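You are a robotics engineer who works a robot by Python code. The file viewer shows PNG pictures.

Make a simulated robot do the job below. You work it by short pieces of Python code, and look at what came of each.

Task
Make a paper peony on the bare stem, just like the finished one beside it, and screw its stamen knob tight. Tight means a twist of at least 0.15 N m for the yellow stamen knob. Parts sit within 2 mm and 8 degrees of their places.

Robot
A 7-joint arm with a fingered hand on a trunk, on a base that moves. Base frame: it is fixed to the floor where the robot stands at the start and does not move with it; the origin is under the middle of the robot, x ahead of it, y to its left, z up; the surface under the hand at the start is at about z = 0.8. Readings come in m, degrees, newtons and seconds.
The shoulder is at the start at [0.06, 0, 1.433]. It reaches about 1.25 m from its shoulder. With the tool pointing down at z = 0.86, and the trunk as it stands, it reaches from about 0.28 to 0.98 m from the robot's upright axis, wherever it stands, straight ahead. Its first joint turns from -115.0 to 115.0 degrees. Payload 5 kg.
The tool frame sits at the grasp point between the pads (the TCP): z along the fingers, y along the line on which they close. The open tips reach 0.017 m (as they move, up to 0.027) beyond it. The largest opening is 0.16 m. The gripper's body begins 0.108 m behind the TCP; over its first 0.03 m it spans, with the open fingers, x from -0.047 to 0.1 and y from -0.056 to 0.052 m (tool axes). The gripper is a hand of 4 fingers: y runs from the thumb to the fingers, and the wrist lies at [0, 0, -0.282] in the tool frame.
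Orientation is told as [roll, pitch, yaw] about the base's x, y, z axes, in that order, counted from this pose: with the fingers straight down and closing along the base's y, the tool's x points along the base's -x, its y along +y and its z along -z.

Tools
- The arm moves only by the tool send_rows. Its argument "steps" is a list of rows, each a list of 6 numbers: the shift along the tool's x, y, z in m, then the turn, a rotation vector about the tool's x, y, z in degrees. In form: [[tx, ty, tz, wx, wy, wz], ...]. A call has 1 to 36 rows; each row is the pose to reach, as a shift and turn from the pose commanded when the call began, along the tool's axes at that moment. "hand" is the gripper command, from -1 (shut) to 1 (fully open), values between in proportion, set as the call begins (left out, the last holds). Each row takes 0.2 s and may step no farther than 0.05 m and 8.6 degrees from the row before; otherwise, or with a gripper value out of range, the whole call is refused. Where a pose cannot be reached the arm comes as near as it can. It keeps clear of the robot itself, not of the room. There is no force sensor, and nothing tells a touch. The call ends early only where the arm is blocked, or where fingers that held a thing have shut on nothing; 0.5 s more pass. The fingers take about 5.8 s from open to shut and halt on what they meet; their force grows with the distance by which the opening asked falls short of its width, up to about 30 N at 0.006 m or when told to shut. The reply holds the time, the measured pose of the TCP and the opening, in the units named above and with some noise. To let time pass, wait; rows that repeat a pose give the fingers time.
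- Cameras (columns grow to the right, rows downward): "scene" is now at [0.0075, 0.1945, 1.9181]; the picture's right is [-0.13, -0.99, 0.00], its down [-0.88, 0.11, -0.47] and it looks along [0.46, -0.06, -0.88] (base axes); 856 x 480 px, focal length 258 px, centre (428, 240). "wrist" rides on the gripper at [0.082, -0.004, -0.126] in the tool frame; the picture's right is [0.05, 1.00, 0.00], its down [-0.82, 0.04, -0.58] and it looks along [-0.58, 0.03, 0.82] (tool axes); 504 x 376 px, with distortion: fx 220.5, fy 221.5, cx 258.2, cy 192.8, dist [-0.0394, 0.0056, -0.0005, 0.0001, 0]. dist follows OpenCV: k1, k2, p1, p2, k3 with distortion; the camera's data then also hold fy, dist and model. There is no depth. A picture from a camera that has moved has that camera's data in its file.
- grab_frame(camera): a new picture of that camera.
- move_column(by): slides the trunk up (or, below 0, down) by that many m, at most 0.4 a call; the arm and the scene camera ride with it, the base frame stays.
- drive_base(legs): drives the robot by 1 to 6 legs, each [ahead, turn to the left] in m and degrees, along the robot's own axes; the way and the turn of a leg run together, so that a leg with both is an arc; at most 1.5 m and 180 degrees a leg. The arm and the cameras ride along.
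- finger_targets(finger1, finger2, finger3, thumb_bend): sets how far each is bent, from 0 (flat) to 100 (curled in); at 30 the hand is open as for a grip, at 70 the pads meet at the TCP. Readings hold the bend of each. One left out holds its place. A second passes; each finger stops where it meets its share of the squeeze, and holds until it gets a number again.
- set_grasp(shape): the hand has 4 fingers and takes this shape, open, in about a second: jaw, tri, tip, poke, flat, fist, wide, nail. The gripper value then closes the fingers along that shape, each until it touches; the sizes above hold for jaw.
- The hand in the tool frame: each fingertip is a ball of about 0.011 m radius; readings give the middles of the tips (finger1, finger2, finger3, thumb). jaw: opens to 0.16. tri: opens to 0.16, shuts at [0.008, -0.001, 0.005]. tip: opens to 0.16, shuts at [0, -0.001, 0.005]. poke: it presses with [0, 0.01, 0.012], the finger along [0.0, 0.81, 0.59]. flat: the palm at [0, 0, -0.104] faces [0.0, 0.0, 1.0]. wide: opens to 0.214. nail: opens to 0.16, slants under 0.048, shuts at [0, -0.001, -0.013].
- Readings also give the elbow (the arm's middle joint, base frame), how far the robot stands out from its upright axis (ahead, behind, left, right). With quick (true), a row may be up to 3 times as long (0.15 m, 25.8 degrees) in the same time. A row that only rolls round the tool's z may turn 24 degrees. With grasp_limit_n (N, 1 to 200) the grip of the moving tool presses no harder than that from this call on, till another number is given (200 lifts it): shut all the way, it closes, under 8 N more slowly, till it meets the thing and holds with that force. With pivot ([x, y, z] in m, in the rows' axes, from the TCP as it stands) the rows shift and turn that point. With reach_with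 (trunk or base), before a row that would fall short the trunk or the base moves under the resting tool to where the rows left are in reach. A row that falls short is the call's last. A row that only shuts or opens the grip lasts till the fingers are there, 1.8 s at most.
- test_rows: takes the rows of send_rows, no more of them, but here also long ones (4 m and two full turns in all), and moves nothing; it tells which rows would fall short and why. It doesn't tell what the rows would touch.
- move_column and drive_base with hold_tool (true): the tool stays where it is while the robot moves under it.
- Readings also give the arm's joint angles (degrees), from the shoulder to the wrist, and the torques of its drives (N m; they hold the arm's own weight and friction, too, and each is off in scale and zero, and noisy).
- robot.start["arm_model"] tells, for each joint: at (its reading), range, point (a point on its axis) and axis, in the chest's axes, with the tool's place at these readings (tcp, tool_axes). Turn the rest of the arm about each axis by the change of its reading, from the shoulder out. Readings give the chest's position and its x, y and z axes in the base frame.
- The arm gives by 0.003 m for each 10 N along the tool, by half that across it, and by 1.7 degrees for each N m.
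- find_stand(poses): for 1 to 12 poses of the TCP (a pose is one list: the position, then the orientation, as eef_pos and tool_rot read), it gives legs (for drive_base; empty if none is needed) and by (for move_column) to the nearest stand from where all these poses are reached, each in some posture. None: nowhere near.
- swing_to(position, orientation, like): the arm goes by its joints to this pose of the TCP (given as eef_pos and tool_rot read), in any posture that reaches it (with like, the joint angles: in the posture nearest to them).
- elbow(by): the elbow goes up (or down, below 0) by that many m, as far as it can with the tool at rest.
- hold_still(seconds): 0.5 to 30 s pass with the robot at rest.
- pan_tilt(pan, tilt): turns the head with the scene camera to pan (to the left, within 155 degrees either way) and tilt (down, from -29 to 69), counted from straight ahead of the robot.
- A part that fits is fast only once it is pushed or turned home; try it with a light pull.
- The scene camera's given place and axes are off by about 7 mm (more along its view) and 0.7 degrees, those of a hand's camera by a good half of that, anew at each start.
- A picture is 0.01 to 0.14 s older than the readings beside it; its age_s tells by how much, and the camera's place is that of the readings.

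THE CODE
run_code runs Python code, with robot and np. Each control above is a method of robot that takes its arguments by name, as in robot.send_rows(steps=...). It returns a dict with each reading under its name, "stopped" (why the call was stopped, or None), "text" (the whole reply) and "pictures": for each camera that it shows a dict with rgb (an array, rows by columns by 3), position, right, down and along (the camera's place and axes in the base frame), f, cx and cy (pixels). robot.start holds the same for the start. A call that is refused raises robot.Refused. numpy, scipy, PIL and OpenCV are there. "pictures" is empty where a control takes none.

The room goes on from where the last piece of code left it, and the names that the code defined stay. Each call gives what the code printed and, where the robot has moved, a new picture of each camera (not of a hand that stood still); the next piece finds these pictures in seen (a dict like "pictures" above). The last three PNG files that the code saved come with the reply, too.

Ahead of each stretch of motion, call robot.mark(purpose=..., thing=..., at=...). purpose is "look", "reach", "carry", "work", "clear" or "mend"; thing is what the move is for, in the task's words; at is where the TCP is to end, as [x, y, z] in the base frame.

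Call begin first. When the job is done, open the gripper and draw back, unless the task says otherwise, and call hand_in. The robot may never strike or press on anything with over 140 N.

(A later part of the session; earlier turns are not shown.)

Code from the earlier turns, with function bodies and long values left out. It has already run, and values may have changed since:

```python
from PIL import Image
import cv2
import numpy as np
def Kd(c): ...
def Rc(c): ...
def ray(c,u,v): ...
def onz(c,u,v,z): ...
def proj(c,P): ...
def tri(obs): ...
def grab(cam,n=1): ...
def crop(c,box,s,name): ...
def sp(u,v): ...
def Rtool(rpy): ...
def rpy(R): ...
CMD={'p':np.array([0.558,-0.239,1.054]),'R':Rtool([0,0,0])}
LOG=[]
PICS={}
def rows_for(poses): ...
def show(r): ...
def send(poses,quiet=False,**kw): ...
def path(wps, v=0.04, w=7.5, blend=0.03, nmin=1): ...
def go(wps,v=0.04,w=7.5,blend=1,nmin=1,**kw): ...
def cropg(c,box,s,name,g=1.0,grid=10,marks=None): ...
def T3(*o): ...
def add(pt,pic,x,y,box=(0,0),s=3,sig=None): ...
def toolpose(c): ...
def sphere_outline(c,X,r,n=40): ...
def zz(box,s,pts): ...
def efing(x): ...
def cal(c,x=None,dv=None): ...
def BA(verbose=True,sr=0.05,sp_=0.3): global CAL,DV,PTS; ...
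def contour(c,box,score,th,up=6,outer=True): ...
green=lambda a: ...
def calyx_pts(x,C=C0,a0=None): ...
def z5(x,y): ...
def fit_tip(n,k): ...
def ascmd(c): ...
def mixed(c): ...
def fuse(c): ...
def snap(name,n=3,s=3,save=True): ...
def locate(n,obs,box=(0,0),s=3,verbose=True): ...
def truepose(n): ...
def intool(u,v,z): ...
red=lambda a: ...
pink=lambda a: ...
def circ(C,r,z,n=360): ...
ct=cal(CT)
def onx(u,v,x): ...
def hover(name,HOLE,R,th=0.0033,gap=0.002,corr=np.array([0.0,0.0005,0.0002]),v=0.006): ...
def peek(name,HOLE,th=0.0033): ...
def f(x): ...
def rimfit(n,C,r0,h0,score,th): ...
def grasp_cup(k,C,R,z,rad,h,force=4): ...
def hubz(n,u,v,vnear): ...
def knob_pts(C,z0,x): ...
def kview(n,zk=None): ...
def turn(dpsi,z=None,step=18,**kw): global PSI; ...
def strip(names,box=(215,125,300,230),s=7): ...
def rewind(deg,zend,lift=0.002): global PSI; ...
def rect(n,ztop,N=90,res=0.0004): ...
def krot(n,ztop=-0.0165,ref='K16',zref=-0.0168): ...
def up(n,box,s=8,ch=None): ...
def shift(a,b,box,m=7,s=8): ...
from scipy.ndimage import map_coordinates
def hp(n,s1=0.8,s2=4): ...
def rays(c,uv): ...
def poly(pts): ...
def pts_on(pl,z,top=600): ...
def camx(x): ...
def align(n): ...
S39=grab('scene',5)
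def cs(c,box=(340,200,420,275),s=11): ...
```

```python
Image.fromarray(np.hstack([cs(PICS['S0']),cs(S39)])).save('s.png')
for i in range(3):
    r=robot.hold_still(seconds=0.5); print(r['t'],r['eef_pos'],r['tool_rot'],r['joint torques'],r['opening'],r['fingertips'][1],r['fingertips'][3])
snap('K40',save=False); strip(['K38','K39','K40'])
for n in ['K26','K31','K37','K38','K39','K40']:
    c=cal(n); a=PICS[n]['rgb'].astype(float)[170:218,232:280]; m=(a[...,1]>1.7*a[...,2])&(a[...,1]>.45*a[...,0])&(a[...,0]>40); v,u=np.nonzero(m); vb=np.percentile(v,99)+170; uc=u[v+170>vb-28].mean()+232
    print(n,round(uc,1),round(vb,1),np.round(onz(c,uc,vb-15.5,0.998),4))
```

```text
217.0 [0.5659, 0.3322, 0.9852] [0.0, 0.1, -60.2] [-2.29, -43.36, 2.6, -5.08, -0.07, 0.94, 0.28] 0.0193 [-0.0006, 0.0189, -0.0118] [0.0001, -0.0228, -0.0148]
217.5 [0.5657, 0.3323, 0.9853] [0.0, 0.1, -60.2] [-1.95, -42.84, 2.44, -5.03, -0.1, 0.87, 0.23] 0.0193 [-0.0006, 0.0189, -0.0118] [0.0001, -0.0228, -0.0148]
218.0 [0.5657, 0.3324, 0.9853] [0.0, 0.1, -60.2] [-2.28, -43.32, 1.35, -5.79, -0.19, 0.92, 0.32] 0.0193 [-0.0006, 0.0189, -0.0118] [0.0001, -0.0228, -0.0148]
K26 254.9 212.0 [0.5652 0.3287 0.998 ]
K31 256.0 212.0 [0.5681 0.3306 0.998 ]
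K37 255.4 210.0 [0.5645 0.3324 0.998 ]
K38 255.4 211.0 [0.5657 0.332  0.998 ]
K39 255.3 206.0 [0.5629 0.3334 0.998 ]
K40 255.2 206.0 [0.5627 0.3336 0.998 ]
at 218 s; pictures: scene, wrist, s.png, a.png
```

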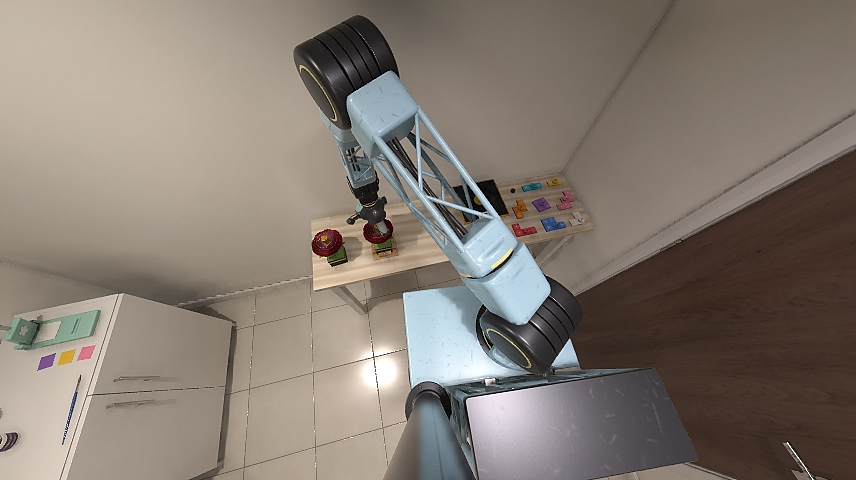

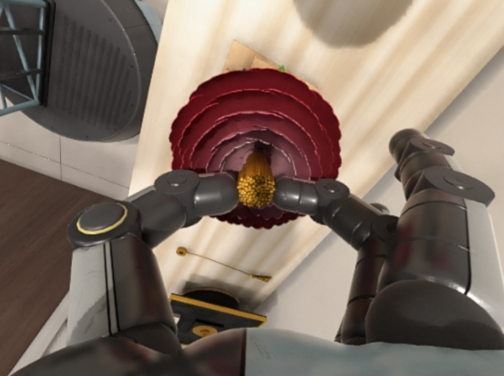

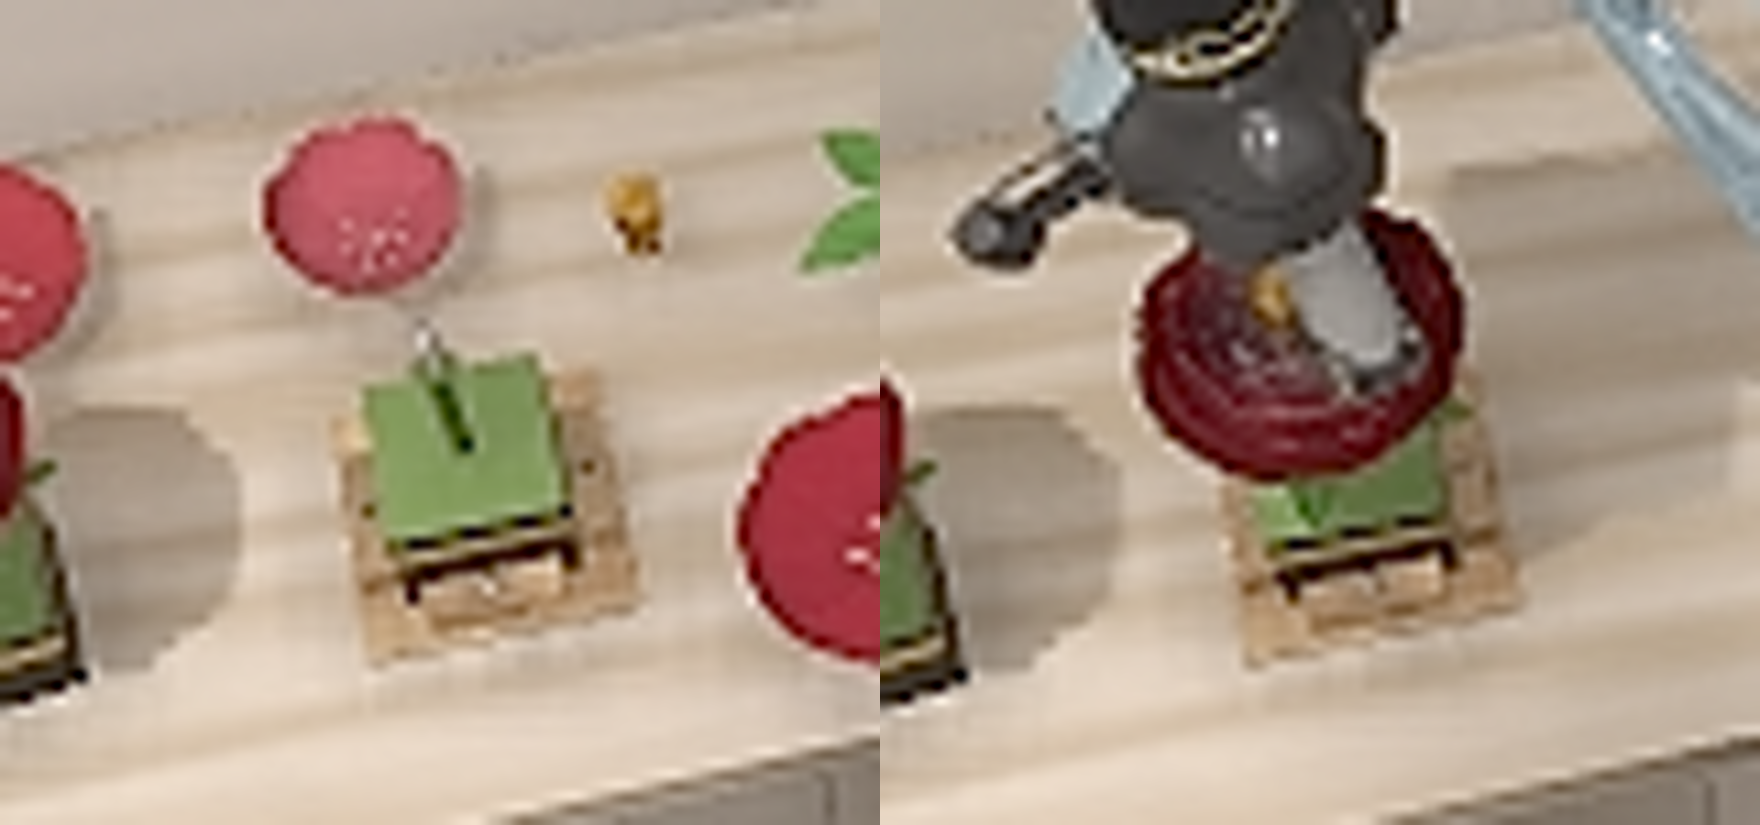

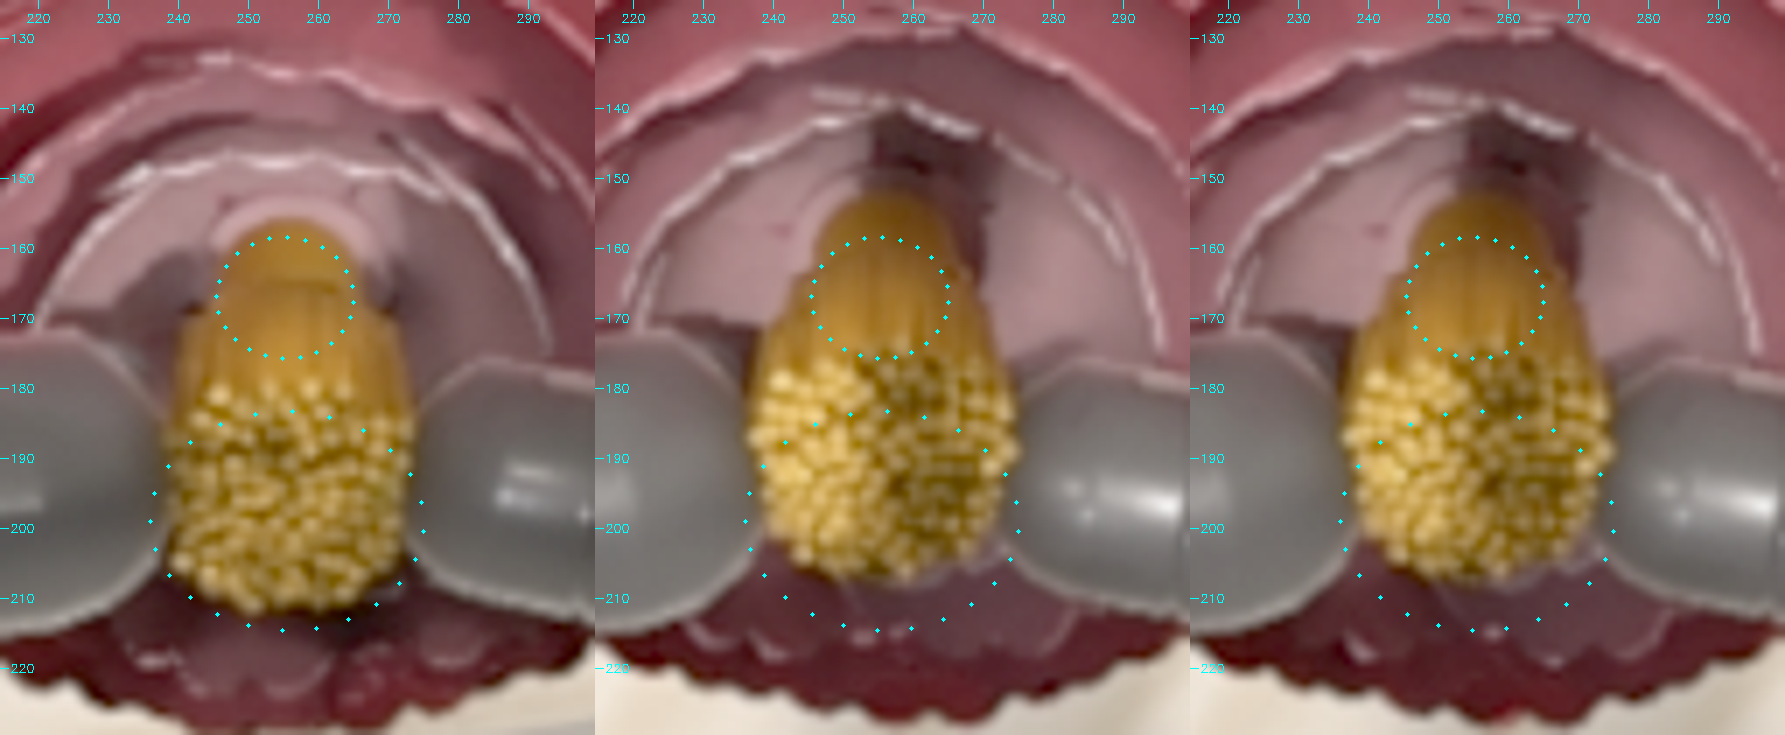

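```python
def rectc(n,ztop,N=100,res=0.0004):
    g_=(np.arange(N*4)-(N*4-1)/2)*res/4; X,Y=np.meshgrid(g_,g_,indexing='ij')
    q=proj(ct,np.c_[-X.ravel(),Y.ravel()-.001,np.full(X.size,ztop)])
    a=PICS[n]['rgb'].astype(float)
    im=np.stack([map_coordinates(a[...,k],[q[:,1],q[:,0]],order=3).reshape(X.shape) for k in range(3)],-1)
    im=(255*(im.clip(0,255)/255)**.6).astype(np.uint8).copy()
    for k in range(0,400,50): im[k,::4]=(0,255,255); im[::4,k]=(0,255,255)
    return im
Image.fromarray(np.vstack([np.hstack([rectc(n,-0.013) for n in ['K20','K31','K35','K36']]),np.hstack([rectc(n,-0.012) for n in ['K29','K37','K38','K40']])])).save('a.png')
ims=[]
for n in ['K0','K1','K2']:
    a=PICS[n]['rgb'].astype(float); m=(a[...,1]>2.2*a[...,2])&(a[...,1]>.5*a[...,0])&(a[...,0]>80); m[:60]=0; m[:,:200]=0; m[:,310:]=0; m[260:]=0
    v,u=np.nonzero(m); u0,v0=int(np.median(u)),int(np.median(v)); ims.append(cs(PICS[n],(u0-35,v0-40,u0+35,v0+40),8))
Image.fromarray(np.hstack(ims)).save('b.png')
```

```text
at 218 s; pictures: a.png, b.png
```

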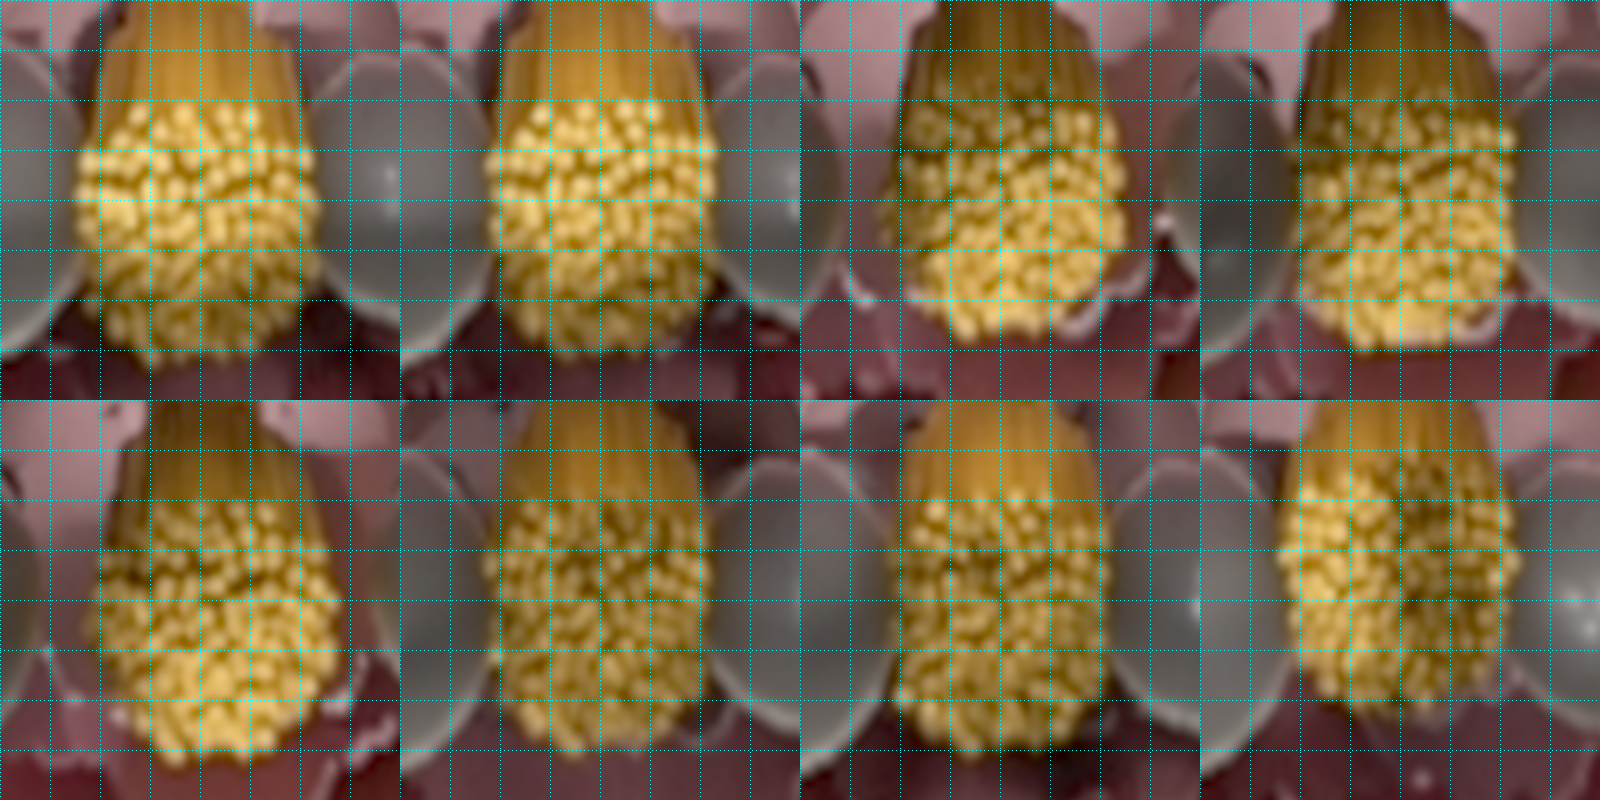

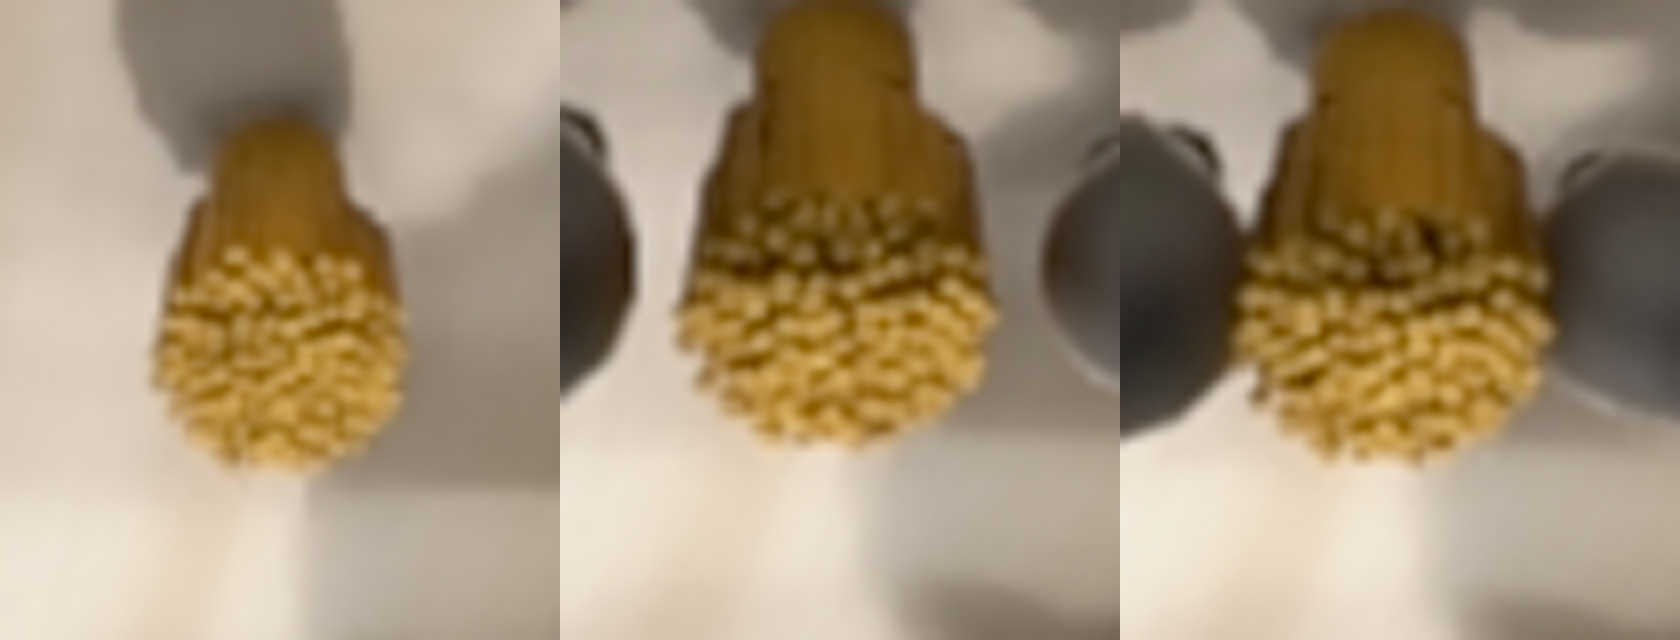

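```python
r=send([(CMD['p'],CMD['R'])],hand=-0.66); print(r['joint torques'])
snap('K41',save=False)
r=send([(CMD['p']+np.array([0,0,-0.0004]),CMD['R'])],hand=-1,grasp_limit_n=28); print(r['joint torques'],r['fingertips'])
snap('K42',save=False)
print(krot('K41',ztop=-0.0145,ref='K40',zref=-0.0145),krot('K42',ztop=-0.0145,ref='K40',zref=-0.0145))
strip(['K40','K41','K42'])
```

```text
t 219.1 pos [0.5651, 0.3341, 0.9864] rot [0.0, 0.2, -60.2] open 0.0261 stopped None | cmd [0.5644 0.3325 0.9854] [  0.   0. -60.]
[-0.29, -41.89, -1.38, -5.11, -0.48, 0.91, 0.24]
t 220.4 pos [0.5649, 0.333, 0.9862] rot [0.1, 0.1, -60.2] open 0.0195 stopped None | cmd [0.5644 0.3325 0.985 ] [  0.   0. -60.]
[0.26, -44.52, -0.95, -5.95, -0.39, 0.53, 0.22] [[0.0302, 0.1098, -0.0049], [0.0003, 0.0192, -0.0126], [-0.0304, 0.108, -0.0026], [0.0006, -0.0225, -0.0153]]
(np.float64(1.0), 0.71) (np.float64(2.0), 0.65)
at 220 s; pictures: scene, wrist, a.png
```

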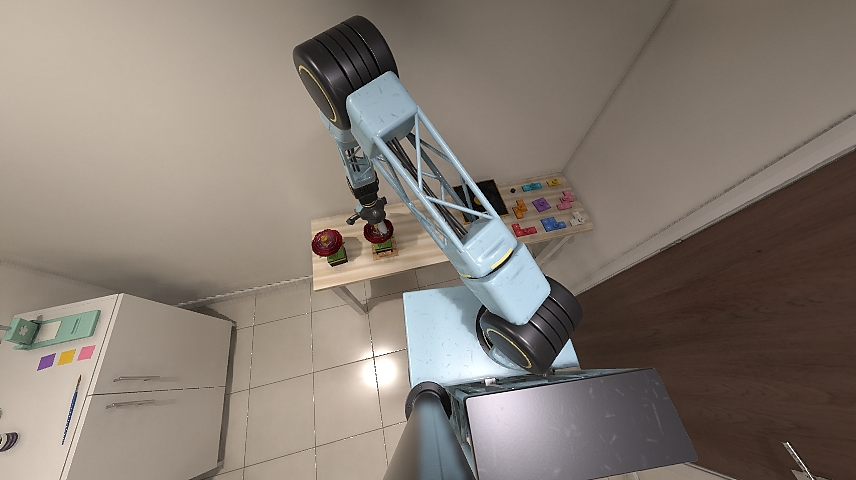

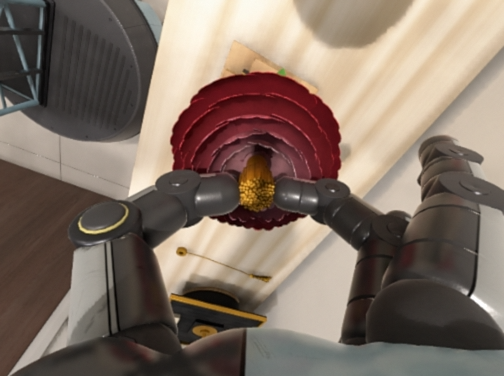

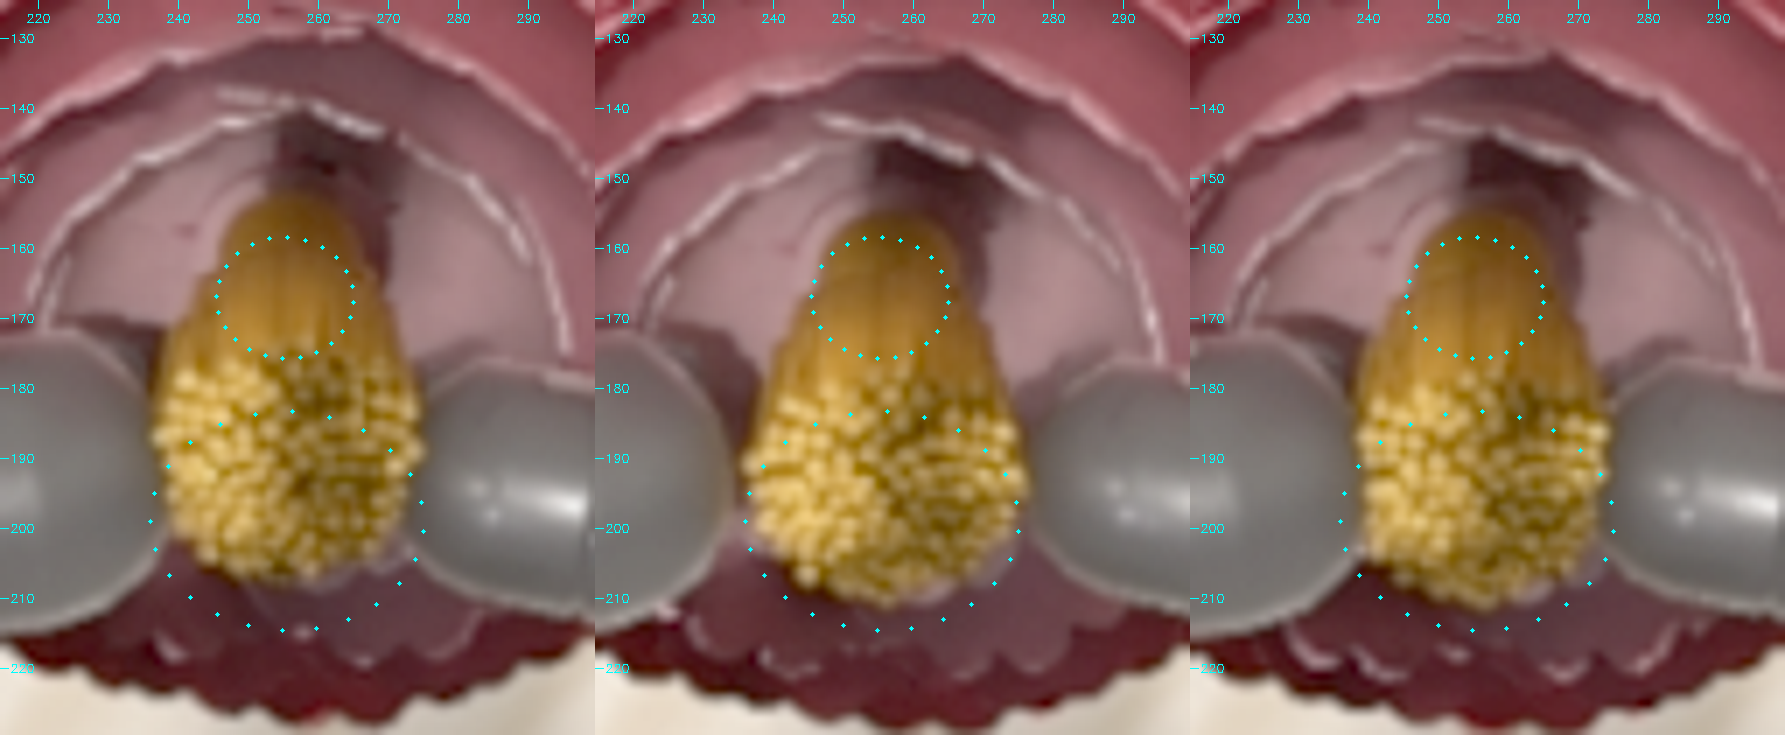

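```python
r=turn(-25,step=6)
snap('K43',save=False); print(krot('K43',ztop=-0.0145,ref='K42',zref=-0.0145))
strip(['K41','K42','K43'])
```

```text
t 222.0 pos [0.5654, 0.333, 0.9863] rot [0.0, 0.2, -85.0] open 0.0194 stopped None | cmd [0.5644 0.3322 0.985 ] [  0.   0. -85.]
   tq [-0.81, -44.25, -3.49, -5.56, -0.2, 0.51, 0.34] q [-41.9, 54.3, -10.7, 109.2, 28.2, 19.0, 3.7] tips [0.0003, 0.0192, -0.0126] [0.0, -0.0218, -0.0144]
(np.float64(3.0), 0.75)
at 224 s; pictures: scene, wrist, a.png
```

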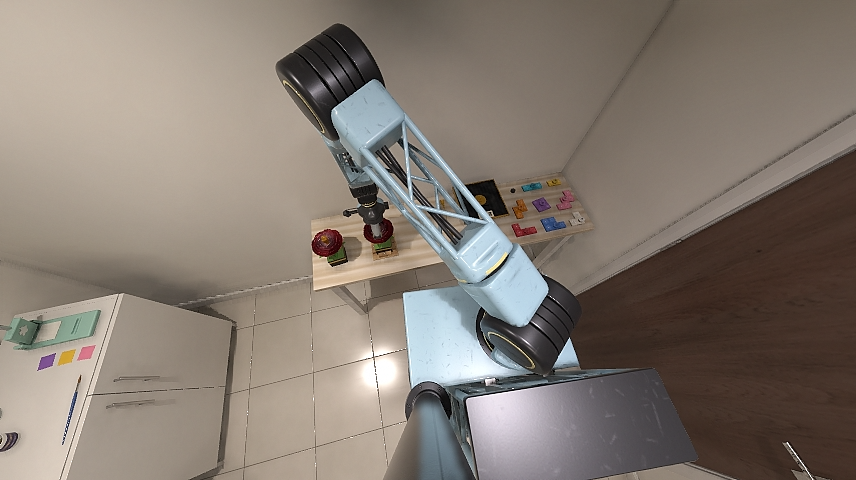

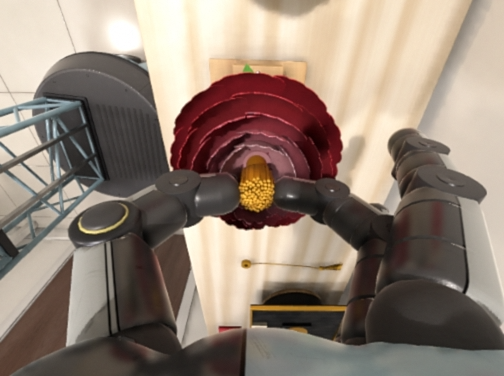

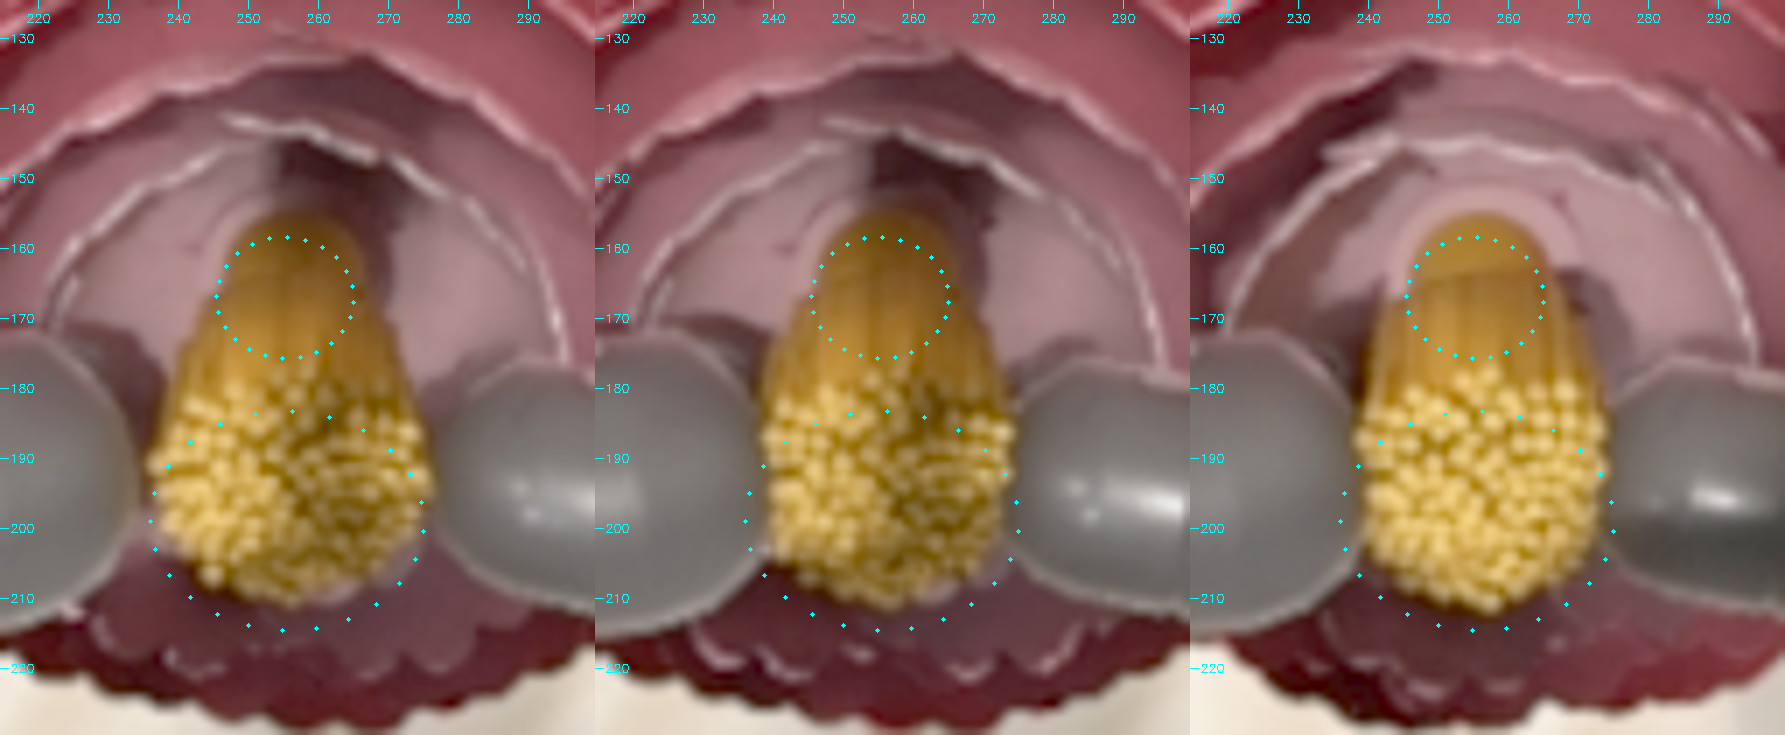

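```python
r=turn(-25,step=6)
snap('K44',save=False); print(krot('K44',ztop=-0.0145,ref='K42',zref=-0.0145),krot('K44',ztop=-0.0145,ref='K43',zref=-0.0145))
strip(['K42','K43','K44'])
```

```text
t 227.9 pos [0.5635, 0.3312, 0.9862] rot [0.2, 0.3, -109.1] open 0.0183 stopped None | cmd [0.5644 0.3319 0.985 ] [   0.    0. -110.]
   tq [-1.06, -45.33, -2.23, -8.04, 0.08, -0.01, 0.29] q [-45.2, 54.8, -14.7, 109.7, 37.6, 19.9, 19.9] tips [0.0003, 0.0192, -0.0126] [-0.0002, -0.0228, -0.0152]
(np.float64(24.0), 0.52) (np.float64(21.0), 0.67)
at 228 s; pictures: scene, wrist, a.png
```

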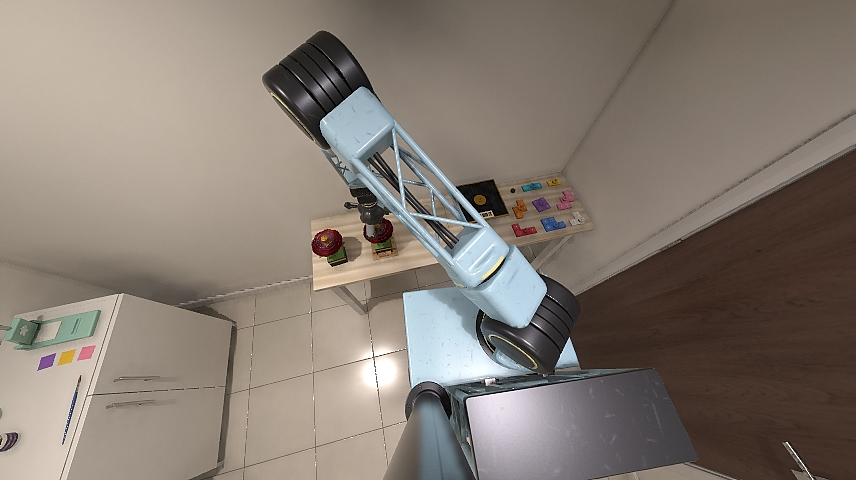

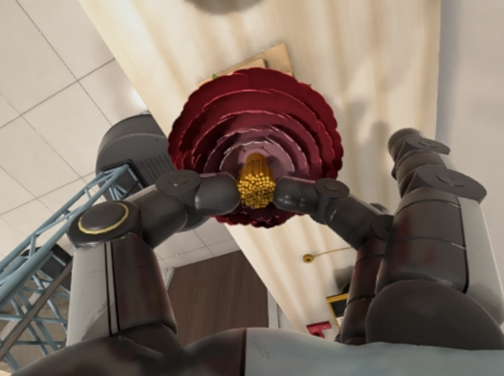

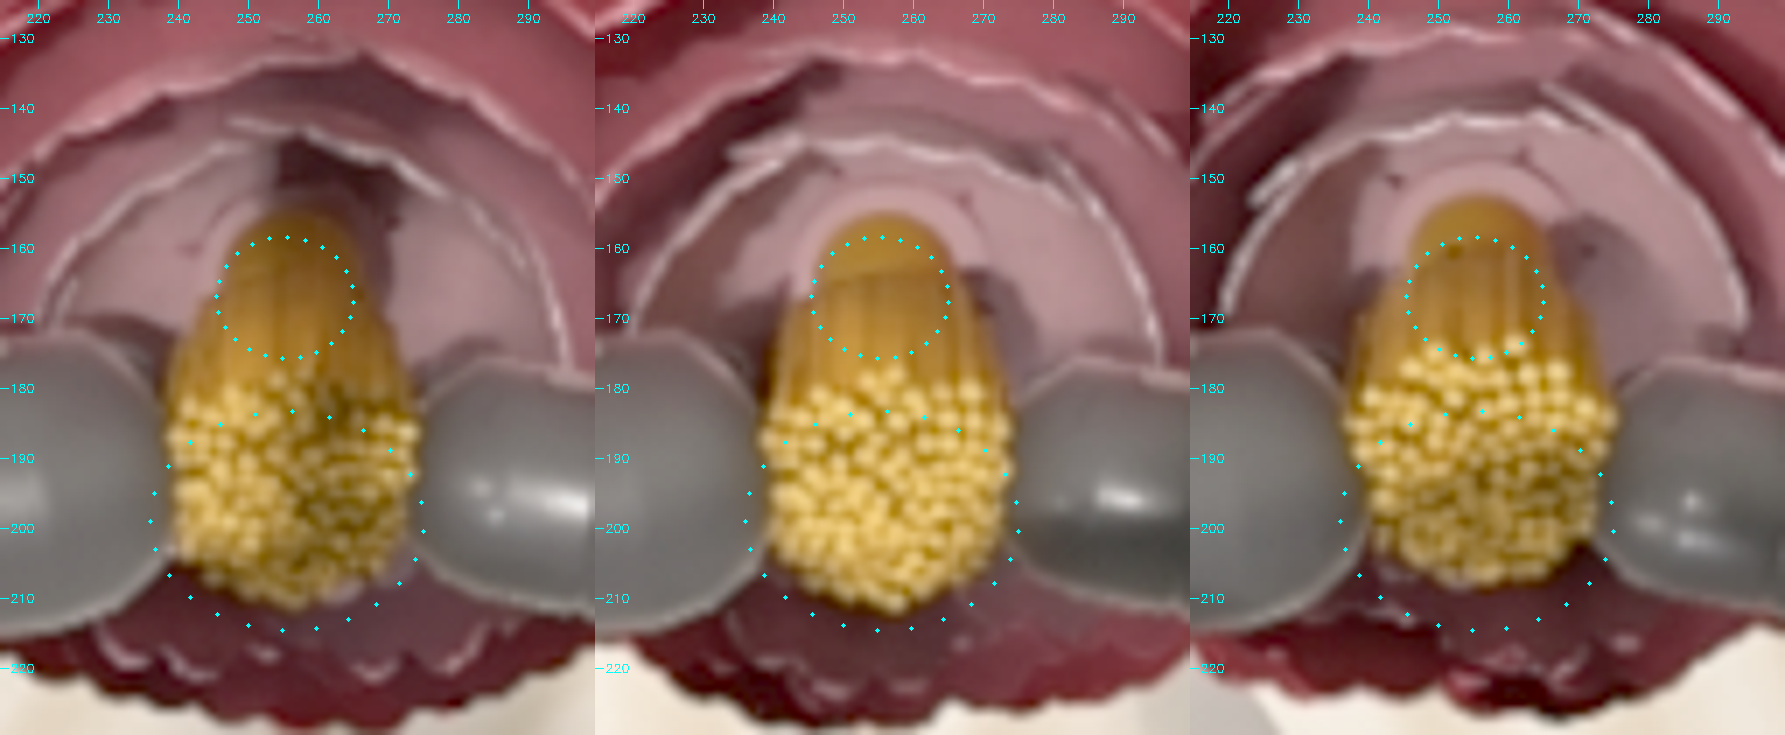

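```python
T=[]
for i in range(6):
    r=robot.hold_still(seconds=0.5); T.append(r['joint torques']); print(r['t'],r['eef_pos'],r['tool_rot'],r['joint torques'],r['opening'],r['fingertips'][1],r['fingertips'][3])
print(np.mean(T,0))
snap('K45'); print(krot('K45',ztop=-0.0145,ref='K44',zref=-0.0145))
B=np.array([[r_['t'],r_['joint angles'][6],r_['joint torques'][6],r_['tool_rot'][0],r_['tool_rot'][1]] for p,R,r_ in LOG if r_['t']<212])
B=B[(abs(B[:,3])<1)&(abs(B[:,4])<1)]
print(len(B),B[:,2].mean(),B[:,2].std()); 
for a,b in [(0,50),(50,100),(100,150),(150,212)]:
    m=(B[:,0]>=a)&(B[:,0]<b); print(a,b,m.sum(),B[m,2].mean().round(3))
print(robot.start['arm_model'])
```

```text
228.4 [0.5636, 0.3317, 0.9863] [0.2, 0.4, -109.3] [-1.73, -44.8, -4.11, -8.15, 0.28, 0.23, 0.54] 0.0183 [0.0003, 0.0192, -0.0126] [-0.0002, -0.0228, -0.0152]
228.9 [0.5652, 0.3317, 0.9866] [0.2, 0.4, -109.3] [-1.32, -45.5, -4.36, -7.5, 0.02, 0.16, 0.48] 0.0183 [0.0003, 0.0192, -0.0126] [-0.0005, -0.0223, -0.0147]
229.4 [0.5652, 0.3318, 0.9866] [0.2, 0.4, -109.3] [-0.47, -43.89, -3.88, -7.97, -0.02, 0.26, 0.5] 0.0183 [0.0003, 0.0192, -0.0126] [-0.0005, -0.0223, -0.0147]
229.9 [0.5653, 0.3319, 0.9866] [0.2, 0.4, -109.4] [-0.42, -44.79, -3.74, -7.2, 0.05, 0.18, 0.41] 0.0183 [0.0003, 0.0192, -0.0126] [-0.0005, -0.0223, -0.0147]
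230.4 [0.5653, 0.3319, 0.9867] [0.2, 0.4, -109.4] [-0.78, -44.29, -3.65, -7.11, 0.15, 0.32, 0.48] 0.0183 [0.0003, 0.0192, -0.0126] [-0.0005, -0.0223, -0.0147]
230.9 [0.5653, 0.332, 0.9867] [0.2, 0.4, -109.4] [-0.13, -43.69, -3.68, -7.35, 0.11, 0.35, 0.51] 0.0183 [0.0003, 0.0192, -0.0126] [-0.0005, -0.0223, -0.0147]
[ -0.8083 -44.4933  -3.9033  -7.5467   0.0983   0.25     0.4867]
(np.float64(1.0), 0.87)
94 0.1820212765957447 0.07200147438257025
0 50 19 0.219
50 100 24 0.175
100 150 23 0.177
150 212 28 0.167
{'at': [29.8, 43.91, 5.01, 119.22, -11.73, 17.31, -104.98], 'range': [[-112.0, 112.0], [-18.0, 155.0], [-147.0, 147.0], [2.0, 147.0], [-164.0, 164.0], [-115.0, 115.0], [-172.0, 172.0]], 'point': [[0.0599, 0.0001, -0.0999], [0.0599, 0.0001, 0.0001], [0.15, -0.0515, 0.108], [0.3891, -0.1841, 0.3299], [0.4682, -0.2144, 0.2017], [0.5584, -0.2385, -0.0974], [0.5584, -0.2385, -0.1674]], 'axis': [[0.0001, 0.0, -1.0], [0.497, 0.8678, 0.0], [0.6018, -0.3446, 0.7205], [0.4405, 0.8957, 0.0605], [0.2877, -0.0769, -0.9546], [0.2584, 0.966, 0.0], [0.0002, 0.0, -1.0]], 'slides': [False, False, False, False, False, False, False], 'tcp': [0.5584, -0.2385, -0.3791], 'tool_axes': [[-1.0, 0.0, -0.0002], [0.0, 1.0, 0.0], [0.0002, 0.0, -1.0]]}
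at 231 s; pictures: scene, wrist, K45.png
```

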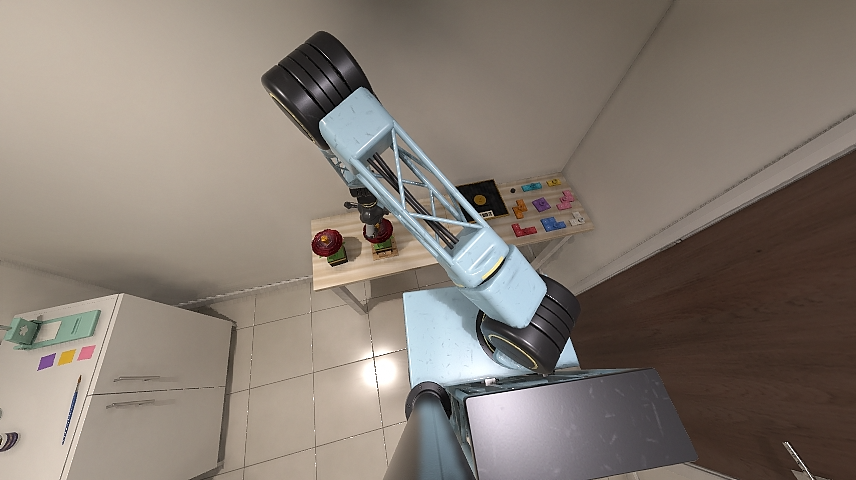

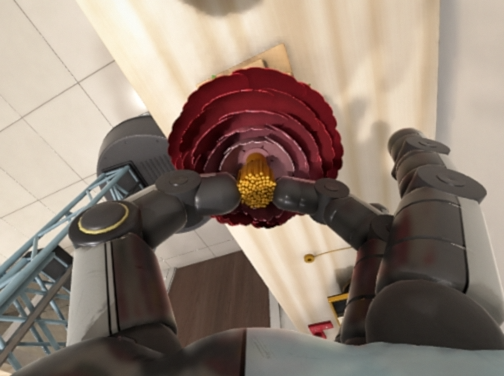

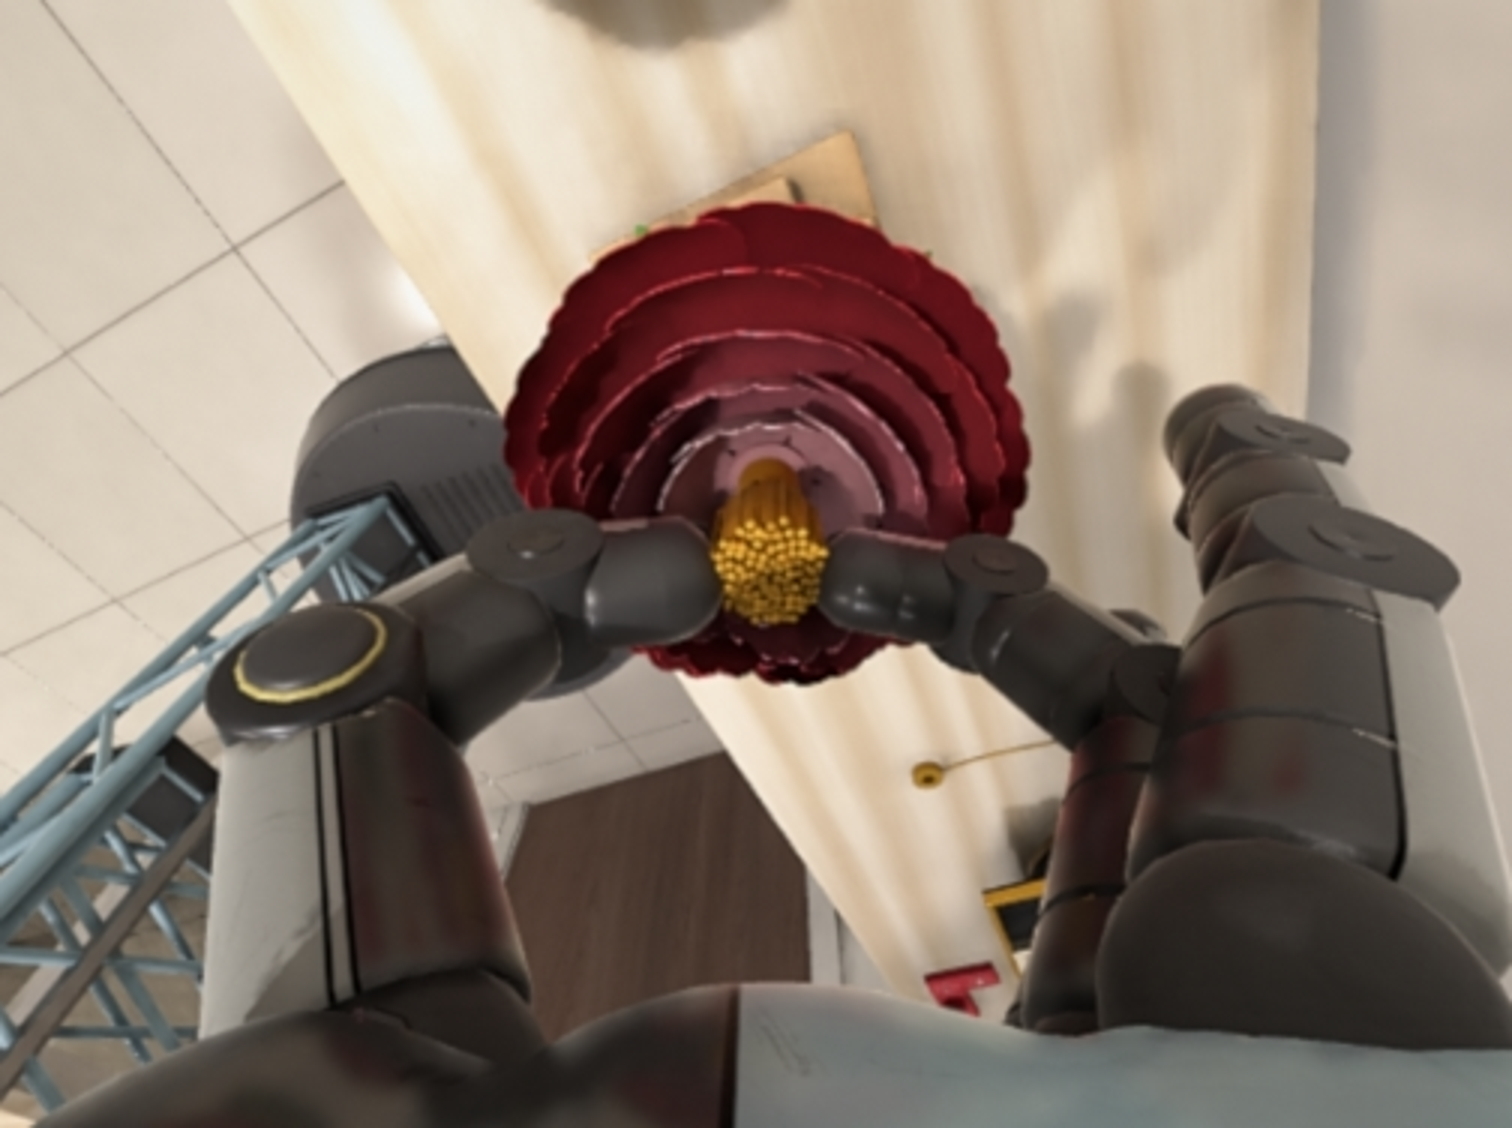

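```python
R_=CMD['R'].copy(); p0=CMD['p'].copy()
robot.mark(purpose='clear',thing='yellow stamen knob',at=[0.545,0.31,1.12])
send([(p0+np.array([0,0,0.0015]),R_)],hand=-0.6)
snap('K46',save=False); print(krot('K46',ztop=-0.0135,ref='K45',zref=-0.0135))
r=go([(np.array([p0[0],p0[1],1.04]),R_),(np.array([0.545,0.31,1.12]),R_)],hand=1)
snap('F0',n=5)
SF=grab('scene',5); Image.fromarray(cs(SF,(300,190,420,290),10)).save('s.png')
```

```text
t 231.6 pos [0.5656, 0.3316, 0.9865] rot [0.3, 0.3, -109.7] open 0.0199 stopped None | cmd [0.5644 0.3319 0.9865] [   0.    0. -110.]
(np.float64(1.0), 0.75)
t 233.7 pos [0.5461, 0.3099, 1.1205] rot [-0.1, 0.2, -109.9] open 0.1193 stopped None | cmd [0.545 0.31  1.12 ] [   0.    0. -110.]
at 234 s; pictures: scene, wrist, F0.png, s.png
```

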